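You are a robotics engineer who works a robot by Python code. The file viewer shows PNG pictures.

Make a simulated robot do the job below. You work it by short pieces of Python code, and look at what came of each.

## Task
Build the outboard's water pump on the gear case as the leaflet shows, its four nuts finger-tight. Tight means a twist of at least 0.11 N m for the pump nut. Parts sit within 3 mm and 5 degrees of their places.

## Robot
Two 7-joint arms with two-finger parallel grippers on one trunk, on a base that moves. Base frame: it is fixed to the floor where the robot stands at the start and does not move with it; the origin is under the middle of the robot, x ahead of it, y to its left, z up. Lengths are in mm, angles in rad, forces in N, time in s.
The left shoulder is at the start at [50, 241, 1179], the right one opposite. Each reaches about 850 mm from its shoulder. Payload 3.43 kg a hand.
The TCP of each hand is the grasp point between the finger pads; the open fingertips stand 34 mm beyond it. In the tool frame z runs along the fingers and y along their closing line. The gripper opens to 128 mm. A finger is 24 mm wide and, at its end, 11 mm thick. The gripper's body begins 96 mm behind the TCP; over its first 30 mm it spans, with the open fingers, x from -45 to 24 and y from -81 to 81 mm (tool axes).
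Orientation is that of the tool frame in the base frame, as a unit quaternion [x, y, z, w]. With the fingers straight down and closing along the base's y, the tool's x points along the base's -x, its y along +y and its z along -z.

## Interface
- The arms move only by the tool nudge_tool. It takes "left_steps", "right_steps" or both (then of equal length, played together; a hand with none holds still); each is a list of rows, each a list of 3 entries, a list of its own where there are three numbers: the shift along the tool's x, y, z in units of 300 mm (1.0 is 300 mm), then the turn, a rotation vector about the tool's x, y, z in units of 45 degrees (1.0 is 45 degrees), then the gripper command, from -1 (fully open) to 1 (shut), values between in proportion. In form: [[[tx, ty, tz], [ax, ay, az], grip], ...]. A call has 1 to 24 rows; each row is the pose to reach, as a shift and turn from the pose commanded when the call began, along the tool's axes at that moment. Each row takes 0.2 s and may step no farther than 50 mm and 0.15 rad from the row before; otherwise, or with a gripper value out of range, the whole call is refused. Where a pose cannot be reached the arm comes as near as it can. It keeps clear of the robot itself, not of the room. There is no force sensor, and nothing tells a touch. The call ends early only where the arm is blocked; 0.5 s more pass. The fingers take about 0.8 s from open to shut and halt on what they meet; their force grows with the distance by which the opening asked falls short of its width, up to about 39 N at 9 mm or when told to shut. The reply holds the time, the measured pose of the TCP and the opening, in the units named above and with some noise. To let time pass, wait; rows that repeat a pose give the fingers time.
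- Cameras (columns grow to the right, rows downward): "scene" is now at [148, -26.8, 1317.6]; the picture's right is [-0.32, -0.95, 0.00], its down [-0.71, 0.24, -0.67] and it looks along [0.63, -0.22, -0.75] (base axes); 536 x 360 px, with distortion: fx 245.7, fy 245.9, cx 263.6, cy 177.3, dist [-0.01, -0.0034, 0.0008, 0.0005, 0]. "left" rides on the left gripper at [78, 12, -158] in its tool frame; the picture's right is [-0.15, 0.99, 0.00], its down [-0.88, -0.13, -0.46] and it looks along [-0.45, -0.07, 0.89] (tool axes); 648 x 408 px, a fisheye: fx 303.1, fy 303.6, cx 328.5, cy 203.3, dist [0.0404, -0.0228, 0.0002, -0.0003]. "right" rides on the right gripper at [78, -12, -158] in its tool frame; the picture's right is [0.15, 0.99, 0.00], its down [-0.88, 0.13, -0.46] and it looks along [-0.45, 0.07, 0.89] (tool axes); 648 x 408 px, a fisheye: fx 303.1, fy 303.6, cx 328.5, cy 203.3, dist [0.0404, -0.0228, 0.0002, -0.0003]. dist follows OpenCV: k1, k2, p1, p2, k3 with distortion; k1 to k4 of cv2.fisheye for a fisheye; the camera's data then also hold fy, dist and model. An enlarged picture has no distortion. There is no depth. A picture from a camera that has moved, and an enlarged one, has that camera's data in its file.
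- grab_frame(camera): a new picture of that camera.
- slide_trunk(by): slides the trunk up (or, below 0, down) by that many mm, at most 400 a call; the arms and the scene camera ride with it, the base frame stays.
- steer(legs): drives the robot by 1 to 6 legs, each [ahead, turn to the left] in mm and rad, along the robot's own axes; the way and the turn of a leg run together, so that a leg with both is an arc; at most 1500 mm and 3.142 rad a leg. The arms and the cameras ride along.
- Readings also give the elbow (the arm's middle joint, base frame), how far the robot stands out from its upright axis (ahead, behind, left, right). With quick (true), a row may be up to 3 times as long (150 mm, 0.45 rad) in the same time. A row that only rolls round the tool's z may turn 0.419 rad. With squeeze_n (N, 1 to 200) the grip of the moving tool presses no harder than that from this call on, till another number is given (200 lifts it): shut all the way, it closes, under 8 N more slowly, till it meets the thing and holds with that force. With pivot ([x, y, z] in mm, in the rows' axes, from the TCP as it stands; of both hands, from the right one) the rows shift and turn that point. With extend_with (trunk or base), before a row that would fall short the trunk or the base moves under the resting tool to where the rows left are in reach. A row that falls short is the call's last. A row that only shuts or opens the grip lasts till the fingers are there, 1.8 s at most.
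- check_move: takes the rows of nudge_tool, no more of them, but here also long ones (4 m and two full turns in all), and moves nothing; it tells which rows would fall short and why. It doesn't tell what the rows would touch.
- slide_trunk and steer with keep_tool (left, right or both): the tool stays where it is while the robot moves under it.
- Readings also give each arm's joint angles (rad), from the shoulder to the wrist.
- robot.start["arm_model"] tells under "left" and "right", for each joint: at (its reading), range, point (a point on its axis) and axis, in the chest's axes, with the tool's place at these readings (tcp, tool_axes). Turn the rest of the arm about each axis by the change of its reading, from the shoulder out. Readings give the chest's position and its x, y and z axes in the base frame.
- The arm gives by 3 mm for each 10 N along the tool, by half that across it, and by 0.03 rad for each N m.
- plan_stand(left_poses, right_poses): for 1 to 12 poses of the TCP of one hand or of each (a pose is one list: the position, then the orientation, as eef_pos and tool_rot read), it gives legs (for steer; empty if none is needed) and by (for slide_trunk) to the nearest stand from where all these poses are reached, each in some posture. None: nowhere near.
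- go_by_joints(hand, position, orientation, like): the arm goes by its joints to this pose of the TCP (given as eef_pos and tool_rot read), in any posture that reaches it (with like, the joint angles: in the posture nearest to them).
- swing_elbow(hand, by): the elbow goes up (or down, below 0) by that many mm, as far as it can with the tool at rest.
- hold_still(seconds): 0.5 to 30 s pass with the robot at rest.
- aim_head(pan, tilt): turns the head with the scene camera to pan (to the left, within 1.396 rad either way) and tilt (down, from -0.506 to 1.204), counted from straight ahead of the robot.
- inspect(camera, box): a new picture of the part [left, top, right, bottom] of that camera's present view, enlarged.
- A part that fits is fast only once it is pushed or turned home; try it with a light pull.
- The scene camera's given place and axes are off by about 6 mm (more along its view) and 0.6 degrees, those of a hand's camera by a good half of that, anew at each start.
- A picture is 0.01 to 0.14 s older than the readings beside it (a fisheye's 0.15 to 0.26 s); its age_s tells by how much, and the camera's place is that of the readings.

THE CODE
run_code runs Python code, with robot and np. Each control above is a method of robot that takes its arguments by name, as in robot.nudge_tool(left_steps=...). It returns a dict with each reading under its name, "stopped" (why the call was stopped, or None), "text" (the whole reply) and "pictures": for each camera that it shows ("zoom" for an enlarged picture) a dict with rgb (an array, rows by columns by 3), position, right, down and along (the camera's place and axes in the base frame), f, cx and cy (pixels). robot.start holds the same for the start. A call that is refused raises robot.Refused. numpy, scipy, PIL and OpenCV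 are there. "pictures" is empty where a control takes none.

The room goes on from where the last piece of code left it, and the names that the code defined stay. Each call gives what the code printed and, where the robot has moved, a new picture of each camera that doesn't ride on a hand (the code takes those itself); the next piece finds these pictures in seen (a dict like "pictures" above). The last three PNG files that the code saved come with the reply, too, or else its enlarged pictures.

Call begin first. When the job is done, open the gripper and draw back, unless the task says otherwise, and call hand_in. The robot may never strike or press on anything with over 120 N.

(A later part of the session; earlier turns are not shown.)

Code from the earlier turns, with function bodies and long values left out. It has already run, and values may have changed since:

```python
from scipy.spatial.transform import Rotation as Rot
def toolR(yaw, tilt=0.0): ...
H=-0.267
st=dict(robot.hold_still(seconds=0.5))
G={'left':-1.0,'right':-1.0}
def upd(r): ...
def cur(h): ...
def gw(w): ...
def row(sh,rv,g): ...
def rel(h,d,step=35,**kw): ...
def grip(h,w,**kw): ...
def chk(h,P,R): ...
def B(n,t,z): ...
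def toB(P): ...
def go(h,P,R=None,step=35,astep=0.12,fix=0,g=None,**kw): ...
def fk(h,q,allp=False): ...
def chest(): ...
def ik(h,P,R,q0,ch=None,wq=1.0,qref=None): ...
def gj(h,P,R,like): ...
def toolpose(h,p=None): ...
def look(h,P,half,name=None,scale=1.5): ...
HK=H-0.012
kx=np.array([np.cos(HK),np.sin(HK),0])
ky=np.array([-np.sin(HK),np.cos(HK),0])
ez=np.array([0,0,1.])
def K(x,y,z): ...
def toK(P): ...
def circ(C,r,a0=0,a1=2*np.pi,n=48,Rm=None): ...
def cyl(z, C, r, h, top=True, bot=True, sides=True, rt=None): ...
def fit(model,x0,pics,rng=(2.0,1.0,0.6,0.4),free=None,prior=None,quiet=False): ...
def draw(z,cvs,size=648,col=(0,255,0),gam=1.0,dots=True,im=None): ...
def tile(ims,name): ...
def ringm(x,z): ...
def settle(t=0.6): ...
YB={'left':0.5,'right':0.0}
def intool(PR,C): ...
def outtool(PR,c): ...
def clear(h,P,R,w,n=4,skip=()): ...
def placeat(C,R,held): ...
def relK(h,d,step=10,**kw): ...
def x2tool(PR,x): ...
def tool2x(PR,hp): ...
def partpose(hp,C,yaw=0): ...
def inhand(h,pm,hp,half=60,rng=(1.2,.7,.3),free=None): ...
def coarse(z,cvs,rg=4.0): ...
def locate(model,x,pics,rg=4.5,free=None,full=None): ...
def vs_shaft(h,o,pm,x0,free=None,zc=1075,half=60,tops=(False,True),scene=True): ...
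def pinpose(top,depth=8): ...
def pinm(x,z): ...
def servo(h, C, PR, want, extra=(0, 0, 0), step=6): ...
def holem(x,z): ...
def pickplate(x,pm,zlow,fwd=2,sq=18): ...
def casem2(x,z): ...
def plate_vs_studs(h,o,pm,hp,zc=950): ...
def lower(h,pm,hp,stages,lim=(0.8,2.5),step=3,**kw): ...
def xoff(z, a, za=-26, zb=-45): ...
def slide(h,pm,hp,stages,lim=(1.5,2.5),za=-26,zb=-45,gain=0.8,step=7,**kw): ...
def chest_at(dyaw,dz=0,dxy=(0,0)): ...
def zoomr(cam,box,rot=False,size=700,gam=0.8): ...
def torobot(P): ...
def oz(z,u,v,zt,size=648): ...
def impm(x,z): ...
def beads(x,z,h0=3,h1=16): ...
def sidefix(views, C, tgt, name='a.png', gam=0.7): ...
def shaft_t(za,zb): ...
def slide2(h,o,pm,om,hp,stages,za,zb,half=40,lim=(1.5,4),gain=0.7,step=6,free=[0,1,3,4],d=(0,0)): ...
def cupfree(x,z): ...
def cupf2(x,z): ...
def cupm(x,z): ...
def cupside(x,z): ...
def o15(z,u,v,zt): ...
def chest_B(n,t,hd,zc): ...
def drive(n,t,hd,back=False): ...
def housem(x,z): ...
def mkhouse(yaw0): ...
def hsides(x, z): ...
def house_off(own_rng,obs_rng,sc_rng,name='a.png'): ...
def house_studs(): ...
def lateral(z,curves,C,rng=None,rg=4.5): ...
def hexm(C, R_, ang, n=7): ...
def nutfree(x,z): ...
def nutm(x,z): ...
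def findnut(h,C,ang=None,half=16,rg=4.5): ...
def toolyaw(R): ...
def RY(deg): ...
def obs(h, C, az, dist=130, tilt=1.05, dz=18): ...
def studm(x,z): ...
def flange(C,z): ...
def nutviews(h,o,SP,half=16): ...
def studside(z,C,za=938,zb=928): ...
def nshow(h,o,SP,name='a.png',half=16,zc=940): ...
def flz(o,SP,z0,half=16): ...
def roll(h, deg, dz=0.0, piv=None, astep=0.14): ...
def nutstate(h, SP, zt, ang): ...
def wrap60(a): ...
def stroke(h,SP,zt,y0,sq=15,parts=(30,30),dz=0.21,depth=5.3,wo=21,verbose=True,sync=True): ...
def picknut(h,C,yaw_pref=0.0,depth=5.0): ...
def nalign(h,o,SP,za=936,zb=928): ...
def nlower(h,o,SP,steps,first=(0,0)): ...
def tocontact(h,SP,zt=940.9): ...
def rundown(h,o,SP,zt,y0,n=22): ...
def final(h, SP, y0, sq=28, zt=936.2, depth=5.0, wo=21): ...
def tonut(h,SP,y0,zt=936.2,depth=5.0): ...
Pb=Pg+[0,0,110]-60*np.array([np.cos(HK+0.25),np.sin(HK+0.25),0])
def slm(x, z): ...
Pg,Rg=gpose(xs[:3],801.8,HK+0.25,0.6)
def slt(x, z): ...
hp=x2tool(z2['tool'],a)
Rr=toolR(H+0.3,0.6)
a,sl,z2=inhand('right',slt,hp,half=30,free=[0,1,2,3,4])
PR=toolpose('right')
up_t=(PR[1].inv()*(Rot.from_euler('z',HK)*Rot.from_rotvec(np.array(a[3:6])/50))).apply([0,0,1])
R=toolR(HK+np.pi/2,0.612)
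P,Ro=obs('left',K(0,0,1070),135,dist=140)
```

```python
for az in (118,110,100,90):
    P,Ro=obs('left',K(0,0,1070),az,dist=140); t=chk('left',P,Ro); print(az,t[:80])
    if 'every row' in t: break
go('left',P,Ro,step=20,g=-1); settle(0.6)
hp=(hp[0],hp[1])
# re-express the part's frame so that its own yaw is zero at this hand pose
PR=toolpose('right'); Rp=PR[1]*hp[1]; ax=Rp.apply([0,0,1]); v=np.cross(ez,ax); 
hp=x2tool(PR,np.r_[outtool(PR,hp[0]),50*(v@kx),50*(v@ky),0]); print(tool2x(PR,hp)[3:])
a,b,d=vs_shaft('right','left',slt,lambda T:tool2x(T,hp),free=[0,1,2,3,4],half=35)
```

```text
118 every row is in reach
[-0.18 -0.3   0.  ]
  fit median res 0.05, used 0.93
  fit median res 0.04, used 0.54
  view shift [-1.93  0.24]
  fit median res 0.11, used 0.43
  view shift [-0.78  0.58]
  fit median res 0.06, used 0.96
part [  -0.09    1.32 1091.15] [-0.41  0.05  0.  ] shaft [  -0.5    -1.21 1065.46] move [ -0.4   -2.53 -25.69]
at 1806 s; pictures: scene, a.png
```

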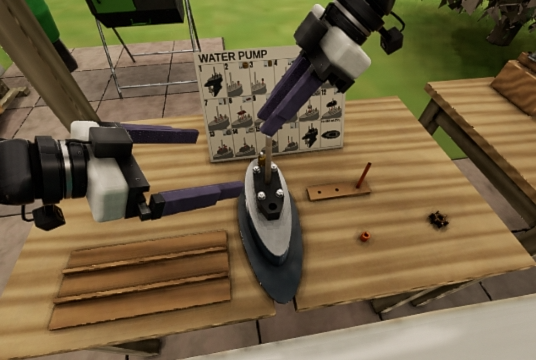

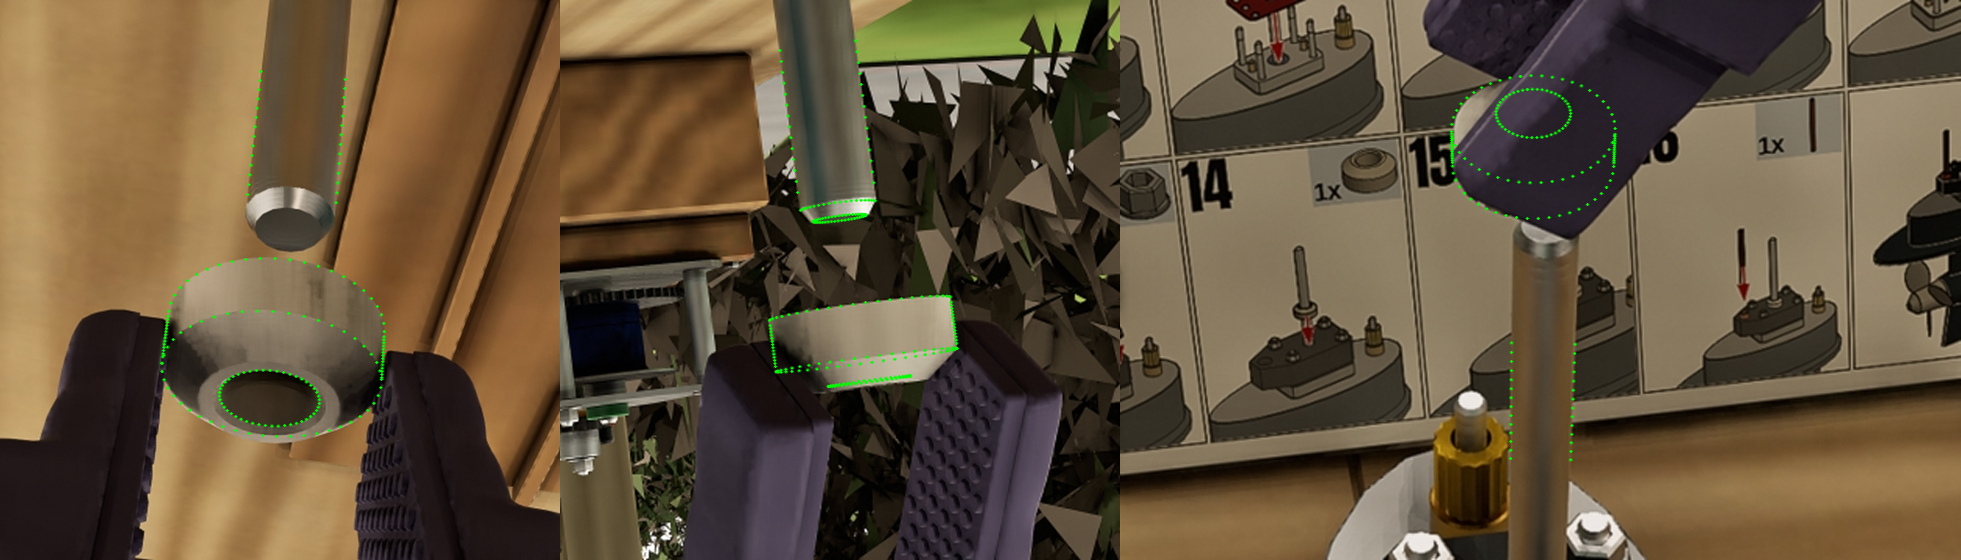

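```python
relK('right',[-0.4,-2.2,-11],step=4); settle(0.6)
a,b,d=vs_shaft('right','left',slt,lambda T:tool2x(T,hp),free=[0,1,2,3,4],half=35,zc=1068)
```

```text
fit median res 0.05, used 0.93
  fit median res 0.06, used 0.70
  view shift [-1.43  0.46]
  fit median res 0.07, used 0.45
  view shift [-0.53  1.24]
  fit median res 0.07, used 0.64
part [  -0.6    -1.07 1080.5 ] [-0.42  0.09  0.05] shaft [  12.68  -29.39 1064.88] move [ 13.29 -28.31 -15.62]
at 1807 s; pictures: scene, a.png
```

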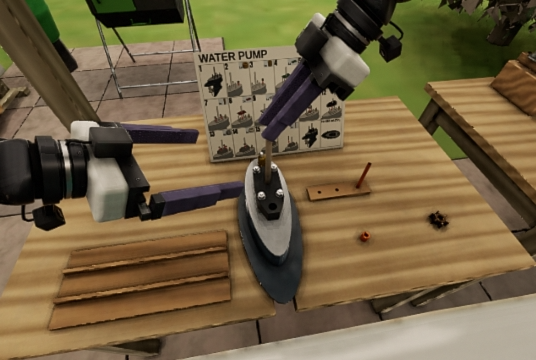

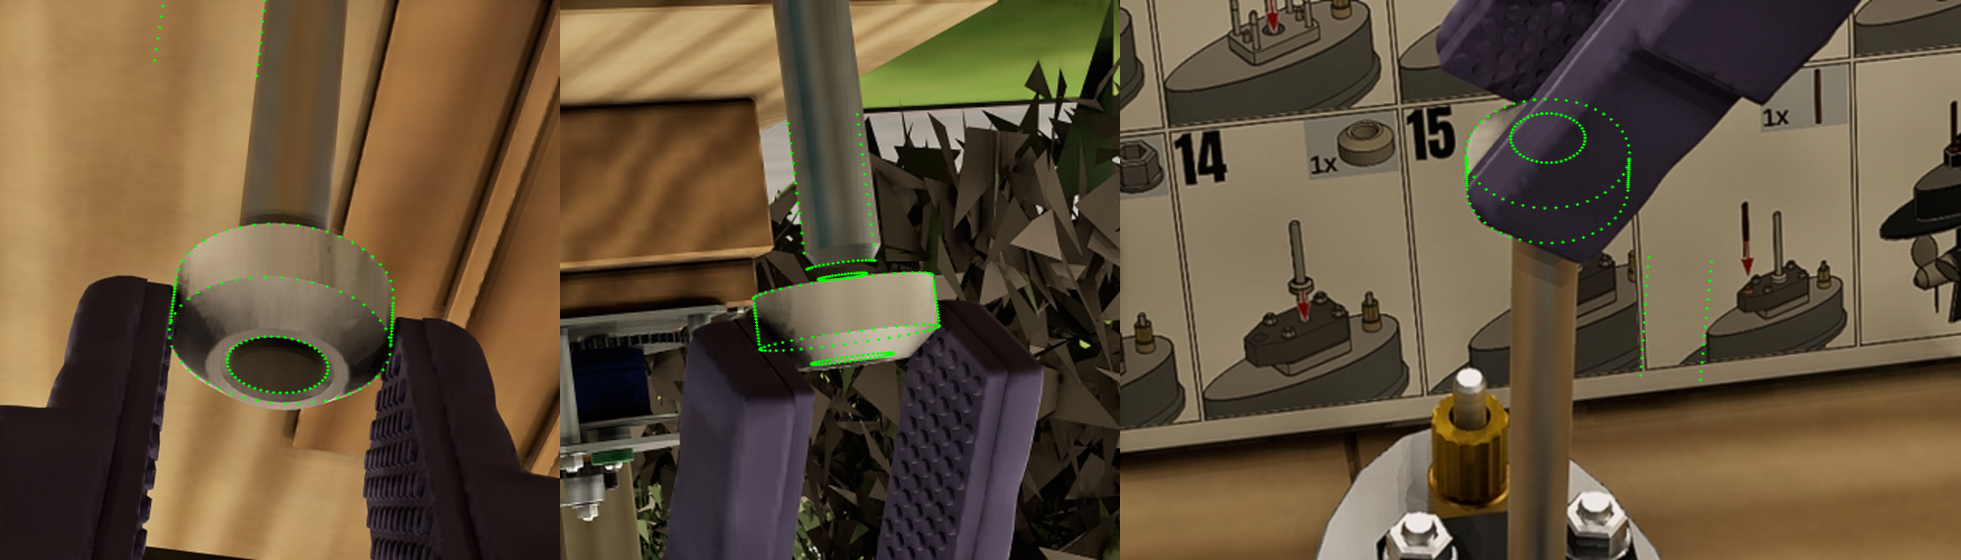

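```python
def slalign(za=-17,zb=-40,scene=True):
    a,sl,z=inhand('right',slt,hp,half=35,free=[0,1,2,3,4]); vs=[(z,slt(a,z))]
    for cam in (('left','scene') if scene else ('left',)):
        zo=look(cam,a[:3]-15*ez,35); cv=slt(a,zo); s0=coarse(zo,cv,3.0); dv=a[:3]-zo['position']; e=np.cross(dv,ez); e/=np.linalg.norm(e); s0=s0-e*(s0@e)
        vs.append((zo,[q+s0 for q in cv]))
    return a,sl,sidefix(vs,a[:3],shaft_t(a[2]+za,a[2]+zb))
a,sl,d=slalign(-22,-42)
```

```text
at [  -0.6    -1.13 1080.54] [-0.38  0.21  0.05] slip [-0.07 -0.1  -0.09 -0.19  0.47  0.  ]
lateral [ 0.75 -0.55  0.02] move [ 0.73 -0.17]
at 1807 s; pictures: a.png
```

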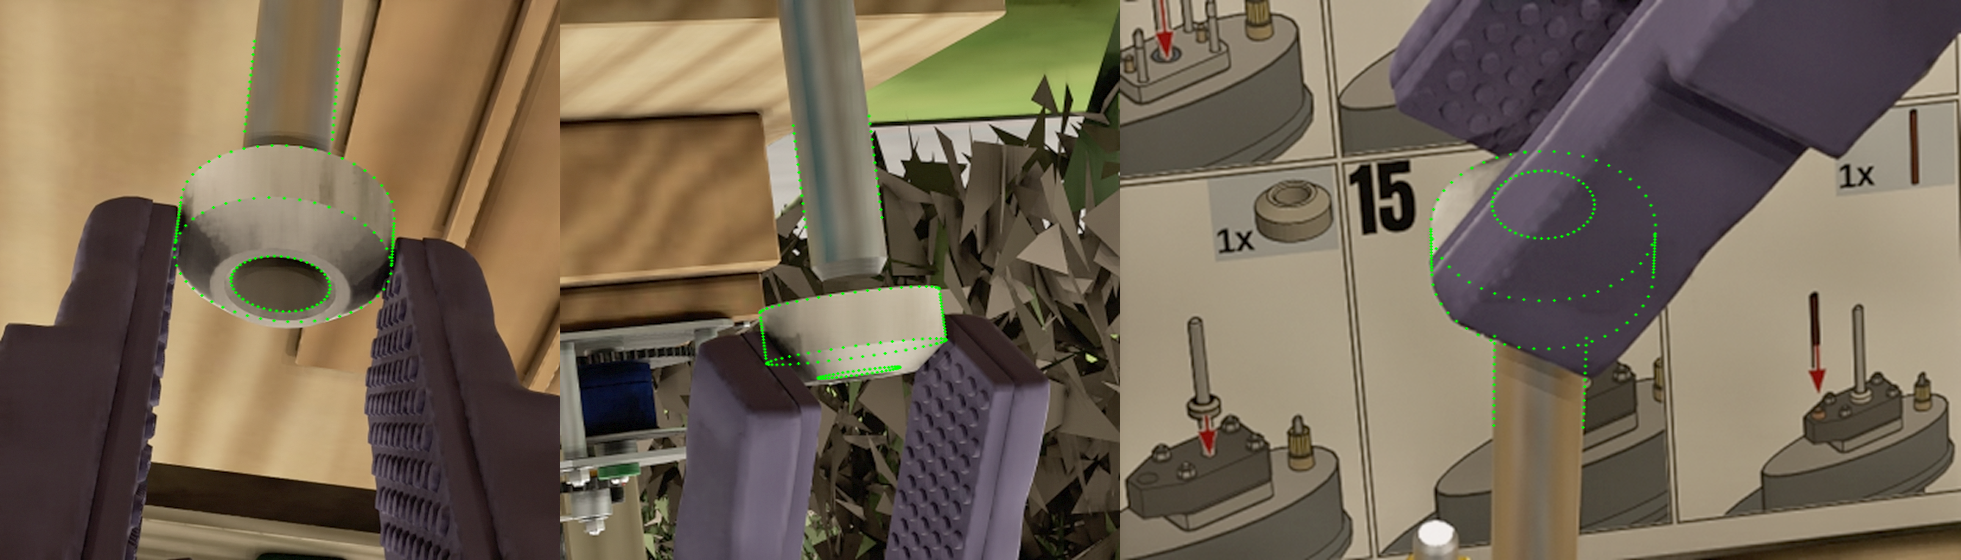

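```python
relK('right',[0.6,-0.1,-2],step=2); settle(0.5)
a,sl,z,tot=lower('right',slt,hp,[3,3,4,5],half=35,free=[0,1,2,3,4],step=2)
a,sl,d=slalign(-22,-42)
```

```text
at [   0.03   -1.89 1075.46] [-0.6   0.09 -0.01] slip [-0.1  -0.27  0.02 -0.4   0.38  0.  ]
  at [   0.72   -1.51 1072.56] [-0.51  0.14 -0.05] slip [-0.07 -0.12 -0.09 -0.29  0.44  0.  ]
  at [   1.16   -1.28 1068.99] [-0.42  0.31 -0.02] slip [-0.06  0.04 -0.22 -0.11  0.47  0.  ]
  at [   0.02   -0.63 1063.59] [-0.78  0.25 -0.03] slip [ 0.07  0.5  -0.64 -0.53  0.46  0.  ]
  at [   0.01   -0.62 1063.59] [-0.79  0.25 -0.03] slip [ 0.07  0.51 -0.65 -0.53  0.46  0.  ]
lateral [-0.32  0.62  0.74] move [-0.31 -0.72]
at 1814 s; pictures: scene, a.png
```

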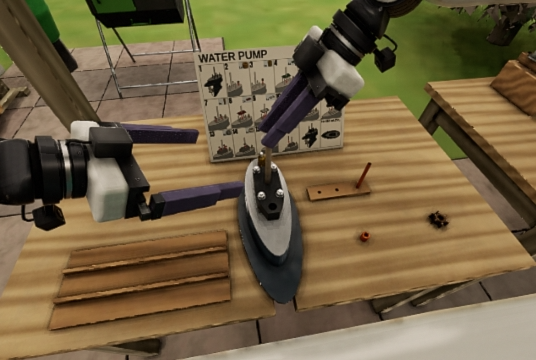

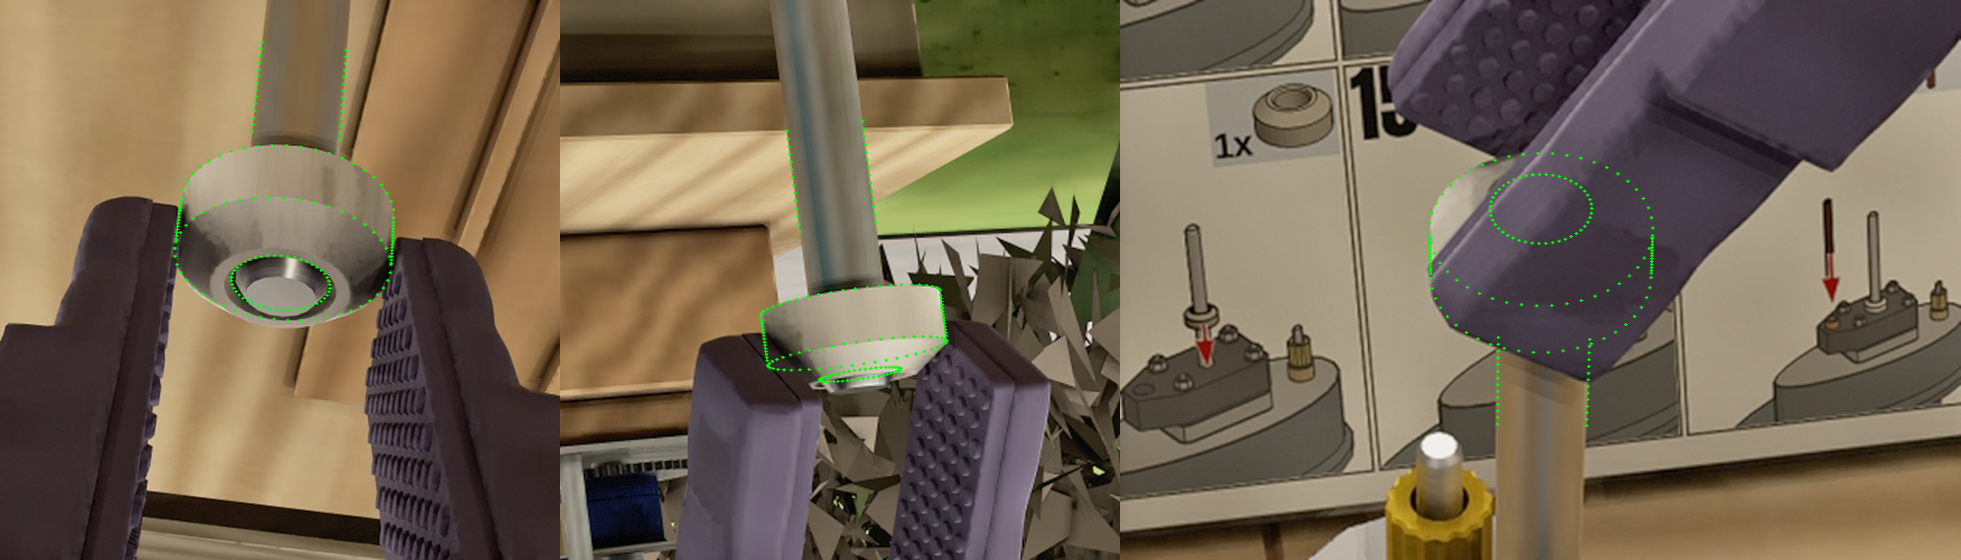

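```python
P,Ro=obs('left',K(0,0,950),108,dist=150); print(chk('left',P,Ro)); go('left',P,Ro,step=20)
hist=[]
for k in range(9):
    e=np.array([0.2,-1.0])-toK(a[:3])[:2]; e=np.clip(e*0.4,-0.6,0.6)
    relK('right',[e[0],e[1],-12],step=4); settle(0.5)
    a,sl,z=inhand('right',slt,hp,half=35,free=[0,1,2,3,4])
    if np.abs(sl[:3]).max()>1.5 or np.abs(sl[3:5]).max()>3: print('halt'); break
zo=look('left',a[:3],35); tile([draw(z,slt(a,z),size=560),draw(zo,slt(a,zo),size=560)[::-1,::-1]],'a.png')
```

```text
every row is in reach
  at [   0.93   -1.21 1052.36] [-0.72  0.2   0.01] slip [-0.03  0.32 -0.48 -0.41  0.37  0.  ]
  at [  -0.65   -0.8  1038.44] [-0.57  0.35 -0.07] slip [ 0.05  0.5  -0.63 -0.33  0.6   0.  ]
  at [  -0.75   -0.98 1026.9 ] [-0.68  0.64 -0.06] slip [ 0.04  0.36 -0.52 -0.48  0.56  0.  ]
  at [  -0.4    -0.65 1014.54] [-0.67  0.66 -0.05] slip [ 0.02  0.31 -0.48 -0.52  0.52  0.  ]
  at [  -0.32   -0.59 1004.22] [-0.61  0.5   0.03] slip [-0.01  0.38 -0.51 -0.41  0.36  0.  ]
  at [  1.42  -1.31 991.43] [-0.48  0.51 -0.04] slip [ 0.05  0.54 -0.64 -0.31  0.46  0.  ]
  at [  0.15  -0.09 978.83] [-0.36  0.69  0.01] slip [ 0.03  0.56 -0.63 -0.2   0.49  0.  ]
  at [ -0.08  -1.01 967.66] [-0.55  0.65  0.04] slip [ 0.    0.4  -0.54 -0.4   0.47  0.  ]
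  at [ -0.1   -0.99 956.86] [-0.42  0.39 -0.05] slip [-0.02  0.29 -0.45 -0.29  0.31  0.  ]
at 1831 s; pictures: scene, a.png
```

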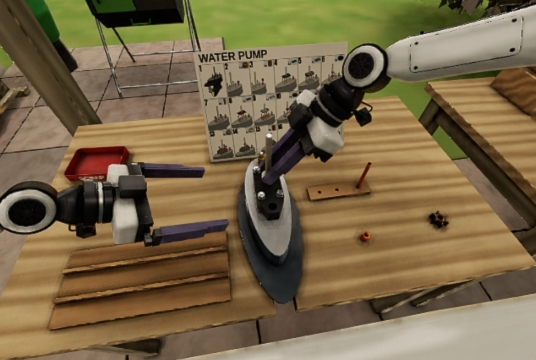

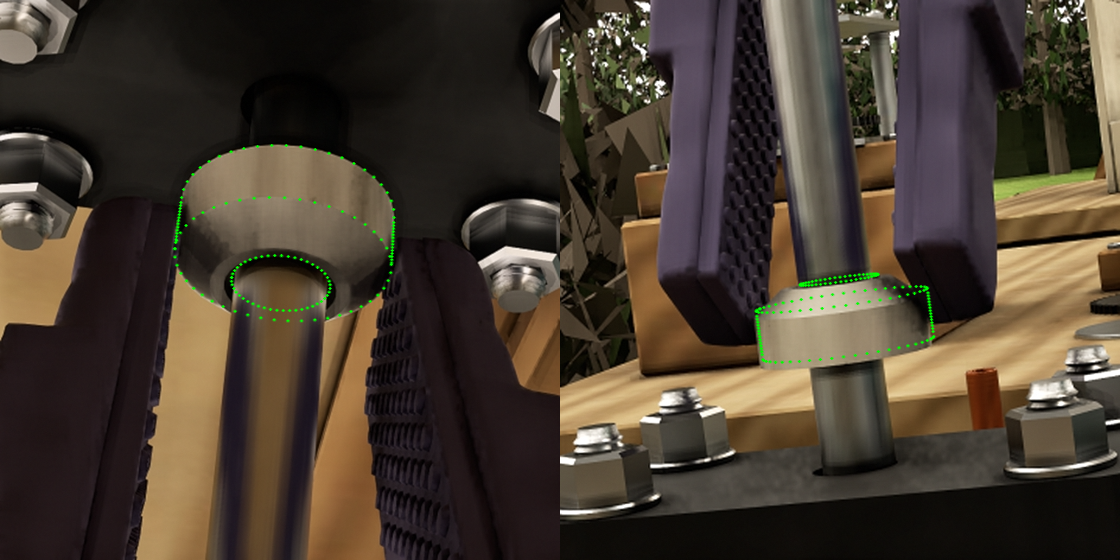

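```python
io=[]
for dz in (8,5,3,2,2):
    relK('right',[0,0,-dz],step=2); settle(0.5)
    a,sl,z=inhand('right',slt,hp,half=35,free=[0,1,2,3,4])
    zo=look('left',K(0,0,936),22); io.append(draw(zo,[],size=480,gam=0.7)[::-1,::-1])
    if np.abs(sl[:3]).max()>1.5 or np.abs(sl[3:5]).max()>3: print('halt'); break
tile(io[-4:],'a.png')
```

```text
at [ -0.29  -0.87 947.49] [-0.5   0.64 -0.03] slip [-0.03 -0.04 -0.19 -0.28  0.55  0.  ]
  at [  0.54  -2.05 943.9 ] [ 0.21  0.46 -0.  ] slip [-0.17 -0.48  0.21  0.39  0.31  0.  ]
  at [  0.48  -0.94 939.86] [0.42 0.5  0.03] slip [-0.16 -0.46  0.23  0.58  0.33  0.  ]
  at [  0.34  -1.34 938.86] [ 0.66  0.41 -0.1 ] slip [-0.11 -0.31  0.13  0.67  0.36  0.  ]
  at [  0.57  -1.78 938.77] [ 0.27  0.37 -0.04] slip [-0.09 -0.26  0.14  0.29  0.43  0.  ]
at 1837 s; pictures: scene, a.png
```

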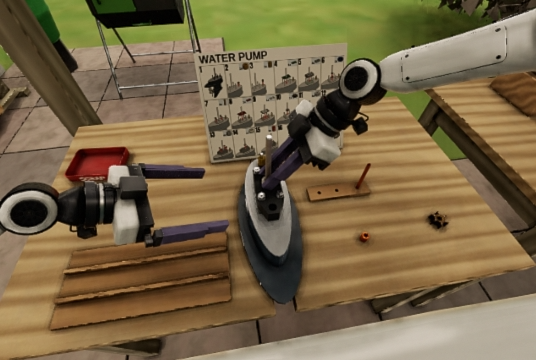

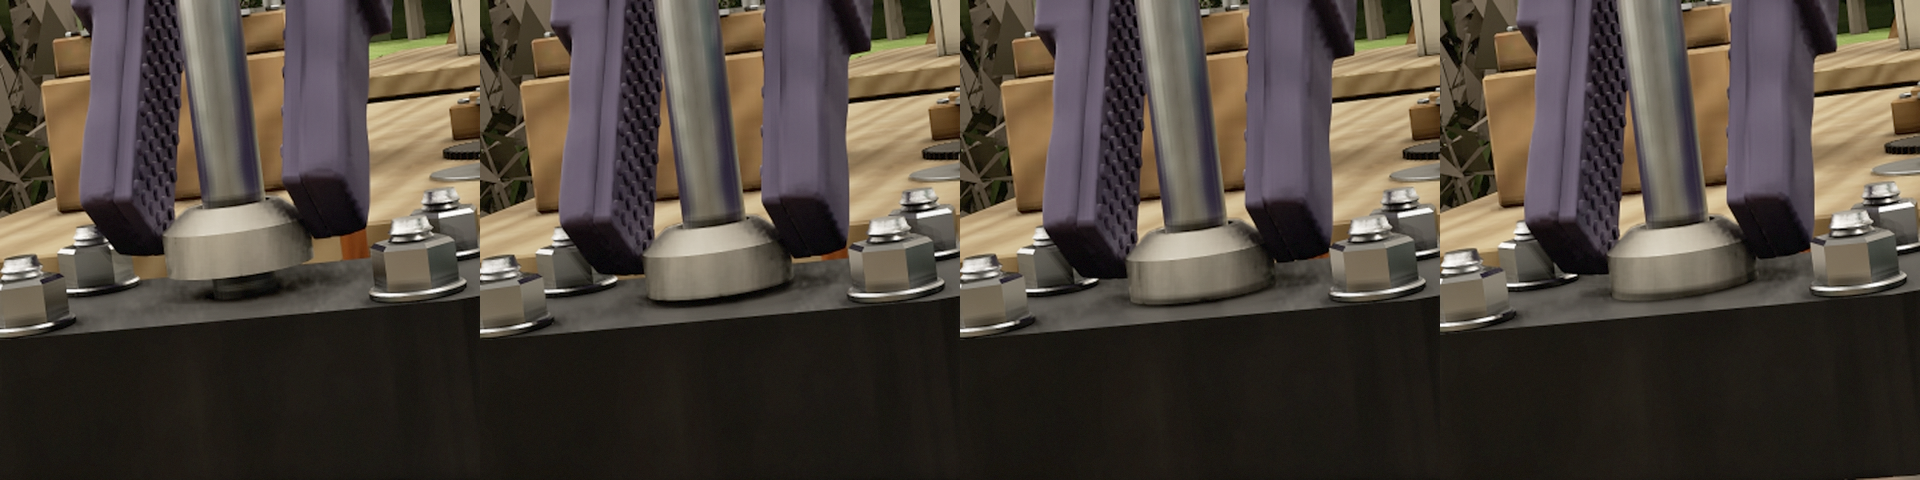

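```python
relK('right',[0,0,-2],step=1); settle(0.5); a,sl,z=inhand('right',slt,hp,half=35,free=[0,1,2,3,4])
zo=look('left',K(0,0,936),22); io=[draw(zo,[],size=560,gam=0.7)[::-1,::-1]]
relK('right',[0,0,3],step=1); print(grip('right',33)); settle(0.5)
relK('right',[0,-6,18],step=4); relK('right',[0,-60,50],step=12); settle(0.5)
zo=look('left',K(0,0,936),22); io.append(draw(zo,[],size=560,gam=0.7)[::-1,::-1])
z=look('right',K(0,0,936),30); x=locate(slt,np.r_[K(0,0,938),0,0,0],[z],free=[0,1,3,4]); print(toK(x[:3]),x[3:]); io.append(draw(z,slt(x,z),size=560)[::-1,::-1])
tile(io,'a.png')
```

```text
at [  0.37  -2.22 938.81] [ 0.15  0.28 -0.03] slip [-0.09 -0.21  0.14  0.08  0.37  0.  ]
32.4
  fit median res 0.04, used 0.86
[  0.7   -0.74 938.  ] [0.18 0.24 0.  ]
at 1844 s; pictures: scene, a.png
```

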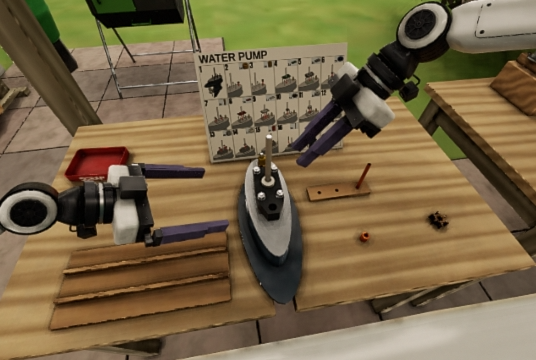

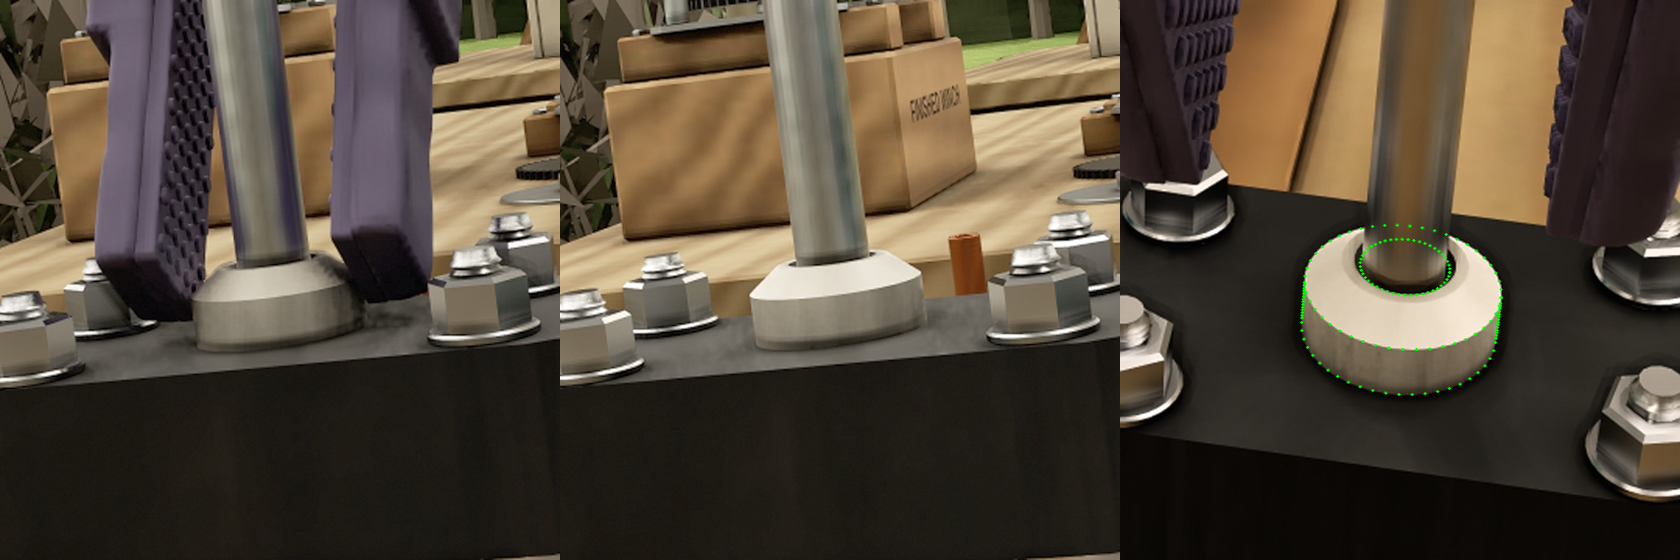

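```python
go('right',K(-40,-170,1090),cur('right')[1],step=25)
GR=B(608,-320,821); P=np.r_[GR[:2],1060]; print(chk('right',P,RY(90)),chk('right',P,RY(0)))
go('right',P,RY(60),g=gw(34)); print(st['right_joint angles'],toB(st['right_elbow']))
P0,R0=cur('right')
def chkpath(h,poses):
    P0,R0=cur(h); return robot.check_move(**{h+'_steps':[row(R0.inv().apply(np.array(P)-P0),(R0.inv()*R).as_rotvec(),G[h]) for P,R in poses]})['text']
HO=K(-63.8,0,927)
for yw in (0,90,180):
    print(yw,chkpath('right',[(GR+[0,0,120],RY(yw)),(GR+[0,0,25],RY(yw)),(GR+[0,0,220],RY(yw)),(HO+[0,0,110],RY(yw)),(HO+[0,0,32],RY(yw))]))
```

```text
every row is in reach every row is in reach
[-0.367, 2.26, 0.386, 2.176, 2.082, -1.175, -0.281] [ 395.33 -495.45 1406.1 ]
0 right hand would fall short: row 4, 5 (row 4: joint 1, 2 at its end (1 is at the shoulder); short by 39.0 mm and 0.0 rad; another posture of the arm reaches the last pose; with extend_with the robot looks for a place from which the rows are in reach)
90 right hand would fall short: row 4, 5 (row 4: joint 1, 2 at its end (1 is at the shoulder); short by 37.0 mm and 0.0 rad; another posture of the arm reaches the last pose; with extend_with the robot looks for a place from which the rows are in reach)
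180 right hand would fall short: row 4, 5 (row 4: joint 1, 2 at its end (1 is at the shoulder); short by 36.0 mm and 0.0 rad; another posture of the arm reaches the last pose; with extend_with the robot looks for a place from which the rows are in reach)
at 1848 s; pictures: scene
```

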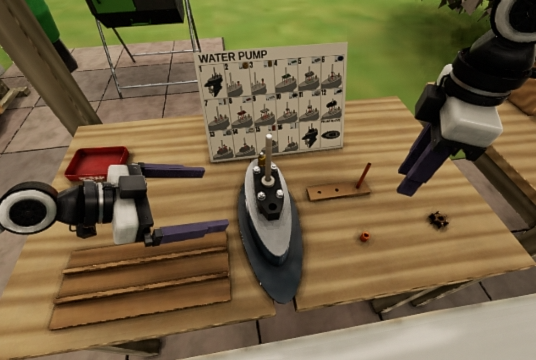

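```python
r=upd(robot.swing_elbow(hand='right',by=-170)); print(r['text'][:300]); print(st['right_joint angles'],toB(st['right_elbow']))
for yw in (0,180):
    print(yw,chkpath('right',[(GR+[0,0,120],RY(yw)),(GR+[0,0,25],RY(yw)),(GR+[0,0,220],RY(yw)),(HO+[0,0,110],RY(yw)),(HO+[0,0,32],RY(yw))]))
```

```text
time_s: 1849.6
left_eef_pos: [664.7, -134.8, 969.8]
left_tool_rot: [0.601, 0.622, -0.35, 0.361]
left_gripper_width: 127.6
left_joint angles: [1.234, 1.094, -1.667, 2.108, 1.805, -0.321, -0.653]
left_elbow: [571.9, 347.5, 1170.3]
right_eef_pos: [505.3, -469.2, 1061.1]
right_tool_rot: [-0.376, 0.927, 
[-1.154, 1.918, 1.372, 2.176, 1.794, -1.653, -0.096] [ 420.49 -547.66 1270.2 ]
0 right hand would fall short: row 4, 5 (row 4: joint 1, 2 at its end (1 is at the shoulder); short by 41.0 mm and 0.0 rad; another posture of the arm reaches the last pose; with extend_with the robot looks for a place from which the rows are in reach)
180 right hand would fall short: row 4, 5 (row 4: joint 1, 2 at its end (1 is at the shoulder); short by 38.0 mm and 0.0 rad; another posture of the arm reaches the last pose; with extend_with the robot looks for a place from which the rows are in reach)
at 1850 s; pictures: scene
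```

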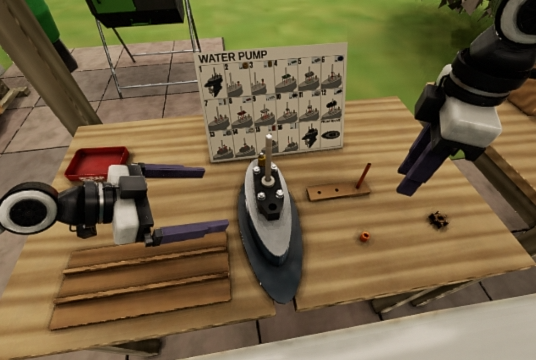

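```python
Pf=B(620,-470,1150); go('right',Pf,RY(30))
q0=np.array(st['right_joint angles']); q1,e=ik('right',Pf,RY(30),np.array([1.4,1.5,-1.6,1.9,1.5,-1.4,0.2]),wq=1.0); print(q0,q1.round(2),e)
c,Rc=chest(); mn=1e9
for s in np.linspace(0,1,9):
    p,Rt,pts,_=fk('right',q0+(q1-q0)*s,True); T=toB(c+Rc@(p+Rt@[0,0,34])); mn=min(mn,T[2]); print(T.round(),toB(c+Rc@pts[3]).round(),toB(c+Rc@pts[5]).round())
```

```text
go err right [-0.03  4.93  1.1 ] 0.003
[-0.66  1.76  1.08  1.81  1.83 -1.93 -0.09] [ 2.19  1.41 -1.73  1.8   1.78 -1.99 -0.09] 0.025359260356088823
[ 619. -465. 1116.] [ 357. -563. 1276.] [ 619. -465. 1386.]
[ 604. -488. 1117.] [ 335. -566. 1272.] [ 602. -489. 1387.]
[ 592. -499. 1110.] [ 321. -569. 1261.] [ 590. -509. 1380.]
[ 588. -500. 1100.] [ 315. -571. 1246.] [ 585. -521. 1369.]
[ 591. -493. 1092.] [ 320. -571. 1233.] [ 588. -524. 1360.]
[ 599. -482. 1088.] [ 332. -571. 1227.] [ 598. -516. 1356.]
[ 608. -471. 1091.] [ 346. -569. 1229.] [ 609. -502. 1359.]
[ 616. -466. 1100.] [ 358. -567. 1241.] [ 617. -485. 1370.]
[ 620. -470. 1116.] [ 363. -564. 1261.] [ 620. -470. 1386.]
at 1851 s; pictures: scene
```

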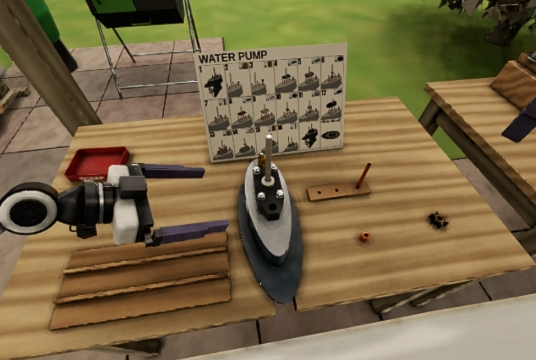

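```python
gj('right',Pf,RY(30),q1); print(st['right_joint angles'],toB(st['right_elbow']))
for yw in (0,180):
    print(yw,chkpath('right',[(GR+[0,0,220],RY(yw)),(GR+[0,0,25],RY(yw)),(GR+[0,0,220],RY(yw)),(HO+[0,0,110],RY(yw)),(HO+[0,0,32],RY(yw))]))
go('right',GR+[0,0,240],RY(0),g=gw(34)); go('right',GR+[0,0,34+65],RY(0),step=20); settle(0.5)
x0=[*GR,8.8,21,5.2]
z=look('right',GR-8*ez,30); zs=look('scene',GR-8*ez,30); zh=look('scene',HO,25)
tile([draw(z,ringm(x0,z),size=560),draw(zs,ringm(x0,zs),size=560),draw(zh,[circ(HO,9)],size=560,gam=0.5)],'a.png')
```

```text
[1.915, 1.414, -1.442, 1.81, 1.751, -2.012, -0.073] [ 366.99 -565.82 1254.3 ]
0 every row is in reach
180 every row is in reach
at 1861 s; pictures: scene
```

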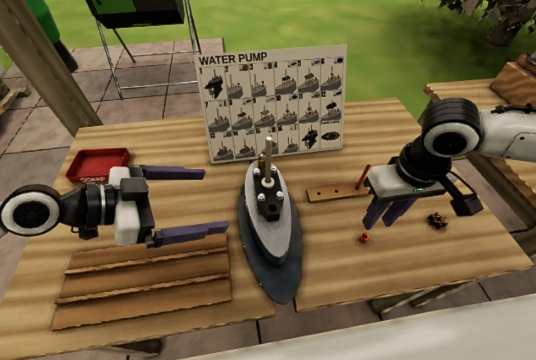

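```python
z=look('right',GR-8*ez,30); zs=look('scene',GR-8*ez,30); zh=look('scene',HO,25)
tile([draw(z,ringm(x0,z),size=560),draw(zs,ringm(x0,zs),size=560),draw(zh,[circ(HO,9)],size=560,gam=0.5)],'g1.png')
import os; print(os.getcwd(),os.path.getsize('g1.png'))
```

```text
/workdir/runs/start0 1132256
at 1861 s; pictures: none, as the robot has not moved
```

View /workdir/runs/start0/g1.png

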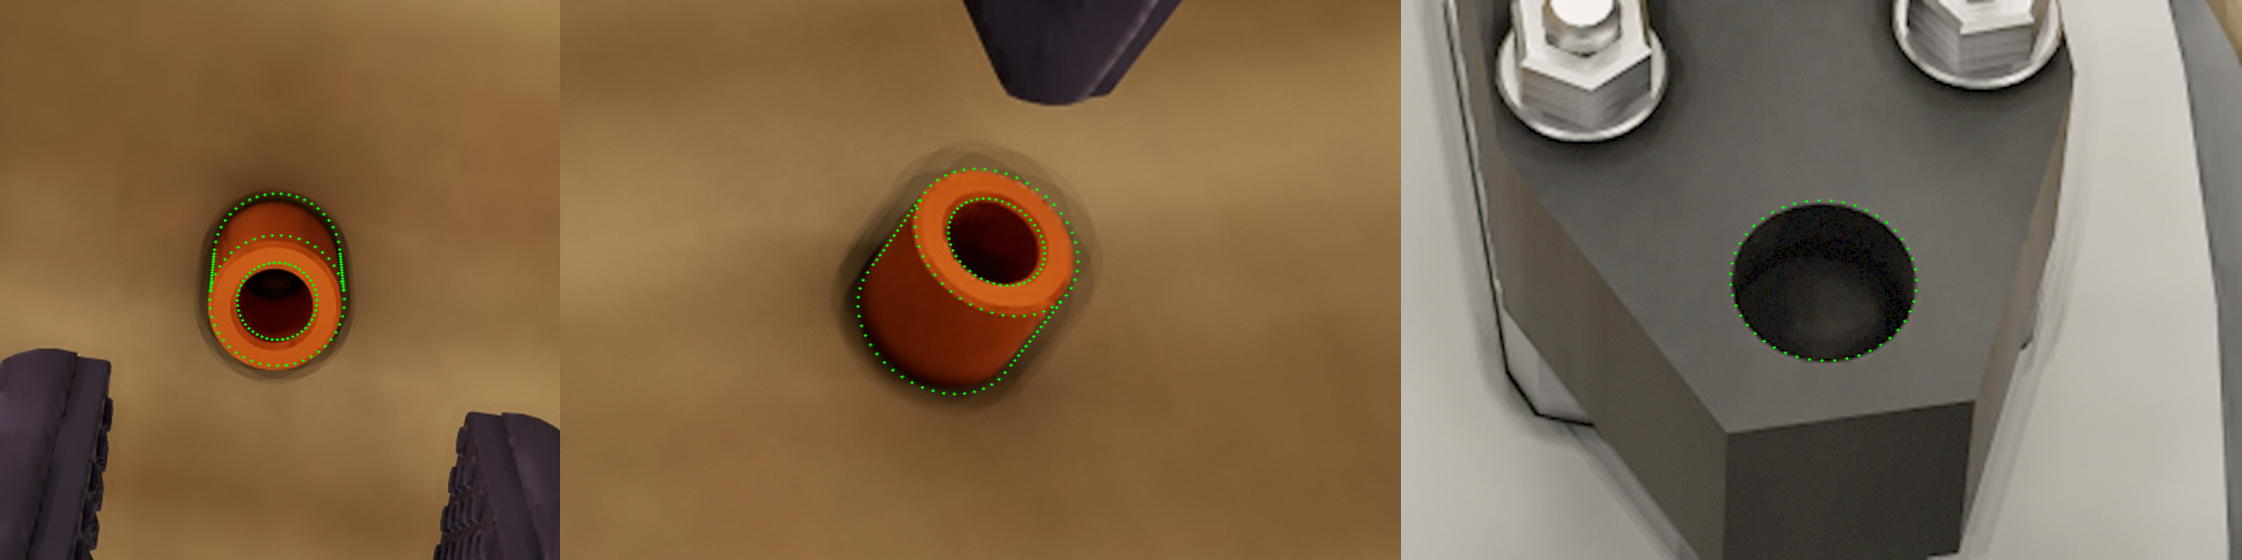

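```python
def grm(x,z):
    # x: top centre, outer r, height, bore r  (0.7 mm chamfers)
    C=np.array(x[:3]); return cyl(z,C-0.7*ez,x[3],x[4]-1.4,top=False)+[circ(C,x[3]-0.7),circ(C-0.7*ez,x[5])]
x=locate(grm,[*GR,8.6,21,5.1],[z,zs],free=[0,1,2,3,4,5]); print(toB(x[:3]),x[3:])
x=fit(grm,x,[z],rng=(1,.5,.3),free=[0,1,3,4,5]); print(toB(x[:3]),x[3:])
xq=fit(grm,x,[zs],rng=(1,.5,.3),free=[0,1,3,4,5]); print(toB(xq[:3]),xq[3:])
tile([draw(z,grm(x,z),size=560),draw(zs,grm(xq,zs),size=560)],'a.png')
```

```text
fit median res 0.07, used 0.88
[ 608.6  -320.24  820.46] [ 8.68 21.27  4.9 ]
  fit median res 0.02, used 0.90
[ 609.05 -320.19  820.46] [ 8.74 20.58  4.99]
  fit median res 0.04, used 0.99
[ 608.53 -320.22  820.46] [ 8.71 21.54  4.91]
at 1861 s; pictures: a.png
```

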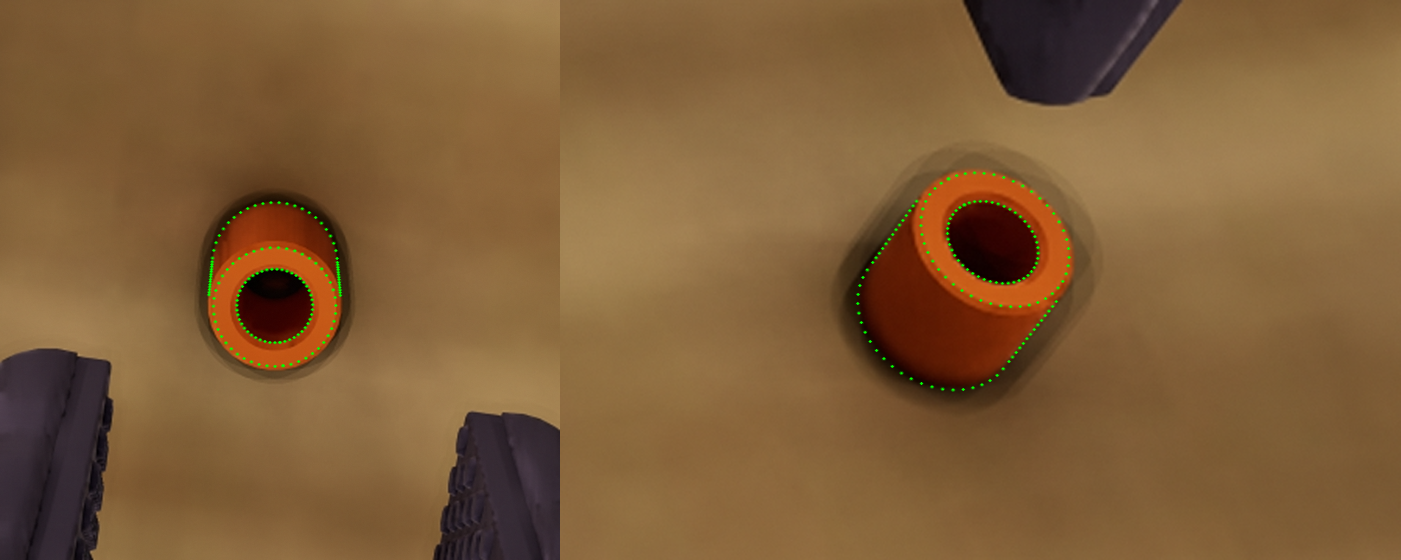

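```python
gx_=np.r_[x[:2],821,8.72,21,4.95]; want=np.array([0,YB['right'],26.0])
go('right',gx_[:3]-RY(0).apply(want)+[0,0,24],RY(0),step=12,g=gw(30)); settle(0.5)
for k in (12,4,0):
    z=look('right',gx_[:3]-6*ez,20); gx_=locate(grm,gx_,[z],free=[0,1]); print(toB(gx_[:3]),intool(z['tool'],gx_[:3]))
    servo('right',gx_[:3],z['tool'],want,[0,0,k],step=4); settle(0.5)
z=look('right',gx_[:3]-6*ez,20); gx_=locate(grm,gx_,[z],free=[0,1]); c=intool(z['tool'],gx_[:3]); print(c)
if abs(c[0])>0.7 or abs(c[1])>0.7: servo('right',gx_[:3],z['tool'],[c[0]*0.3,c[1]*0.3,c[2]])
print(grip('right',0,squeeze_n=15)); settle(0.5)
def grt(x,z):
    Rm=(Rot.from_euler('z',HK)*Rot.from_rotvec(np.array(x[3:6])/50)).as_matrix(); C=np.array(x[:3]); zz={'position':Rm.T@(z['position']-C)}
    return [C+c@Rm.T for c in grm([0,0,0,8.72,21,4.95],zz)]
z=look('right',gx_[:3]-6*ez,20); xg=fit(grt,[*gx_[:3],0,0,0],[z],free=[0,1],rng=(1.5,.7,.3)); hp=x2tool(z['tool'],xg); print(hp[0], np.degrees(z['tool'][1].apply([0,0,1])[:2]))
rel('right',[0,0,8],step=4); rel('right',[0,0,40],step=15); settle(0.5)
a,sl,z2=inhand('right',grt,hp,half=22,free=[0,1,3,4]); print(st['right_gripper_width'])
tile([draw(z,grt(xg,z),size=560),draw(z2,grt(a,z2),size=560)],'a.png')
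```

```text
fit median res 0.04, used 0.97
[ 608.8  -319.64  821.  ] [-1.11  1.69 48.64]
  fit median res 0.04, used 0.99
[ 608.57 -318.81  821.  ] [ 0.59 -0.48 38.93]
  fit median res 0.05, used 0.99
[ 608.87 -319.84  821.  ] [ 0.18 -0.55 30.11]
  fit median res 0.05, used 0.97
[ 0.24  0.5  27.32]
16.3
  fit median res 0.05, used 0.97
[ 0.24 -0.15 27.38] [-0.22 -0.07]
  at [-113.11 -219.51  868.98] [-0.26 -0.14 -0.02] slip [-0.03 -0.01  0.   -0.18 -0.16  0.  ]
16.3
at 1872 s; pictures: scene, a.png
```

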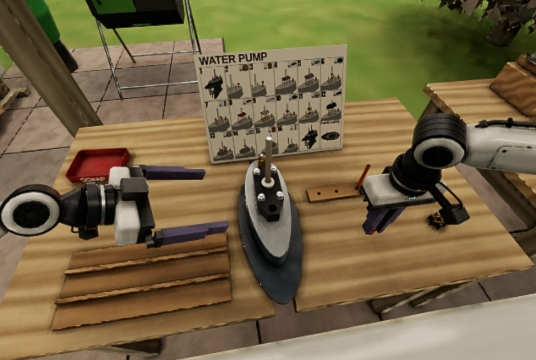

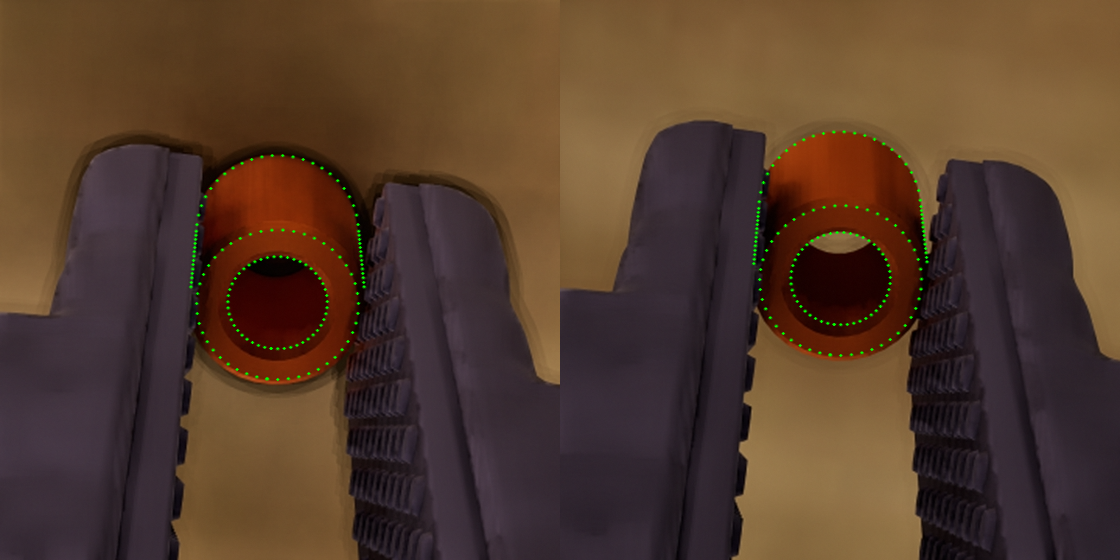

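```python
HO=K(-63.8,0,926.5)
P,Ro=obs('left',HO+[0,0,25],97,dist=150); print(chk('left',P,Ro)); go('left',P,Ro,step=20)
p0=cur('right')[0]; go('right',np.r_[p0[:2],1060],RY(0)); go('right',np.r_[p0[:2],1060],RY(90)); go('right',np.r_[p0[:2],1060],RY(180)); print(st['right_joint angles'])
Rg=RY(180); Ph=placeat(HO+[0,0,21+60],Rg,hp[0]); print(clear('right',Ph,Rg,17),clear('right',placeat(HO+[0,0,7],Rg,hp[0]),Rg,17))
go('right',Ph+[0,0,20]-60*ky,Rg,step=20); go('right',Ph,Rg,step=15); settle(0.5)
PR=toolpose('right'); ax=(PR[1]*hp[1]).apply([0,0,1]); v=np.cross(ez,ax); hp=x2tool(PR,np.r_[outtool(PR,hp[0]),50*(v@kx),50*(v@ky),0]); print(tool2x(PR,hp)[3:])
hom=lambda x,z:[circ(x[:3],x[3],n=50)]
z=look('right',HO,22); zs=look('scene',HO,22); zo=look('left',HO,22)
xs_=[locate(hom,[*HO,8.9],[q],free=[0,1,3]) for q in (z,zs,zo)]; print([(toK(q[:3]),q[3]) for q in xs_])
tile([draw(z,hom(xs_[0],z),size=500,gam=0.5),draw(zs,hom(xs_[1],zs),size=500,gam=0.5),draw(zo,hom(xs_[2],zo),size=500,gam=0.5)[::-1,::-1]],'a.png')
```

```text
every row is in reach
[1.67, 1.246, -1.449, 2.197, 1.721, -1.726, -2.171]
[(45.7, 'shaft', 'fin-1'), (45.8, 'shaft', 'fin+1'), (46.7, 'shaft', 'tip+1'), (46.7, 'shaft', 'tip-1')] [(12.0, 'stud-1+1', 'tip-1'), (12.0, 'stud-1-1', 'tip+1'), (22.6, 'shaft', 'upper'), (24.4, 'shaft', 'cam')]
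[-0.1   0.18 -0.  ]
  fit median res 0.02, used 1.00
  fit median res 0.02, used 1.00
  fit median res 0.02, used 1.00
[(array([-63.15,   1.22, 926.5 ]), np.float64(9.013281384425861)), (array([-63.87,   0.01, 926.5 ]), np.float64(8.893818615334405)), (array([-62.88,   3.92, 926.5 ]), np.float64(8.726582401012061))]
at 1885 s; pictures: scene, a.png
```

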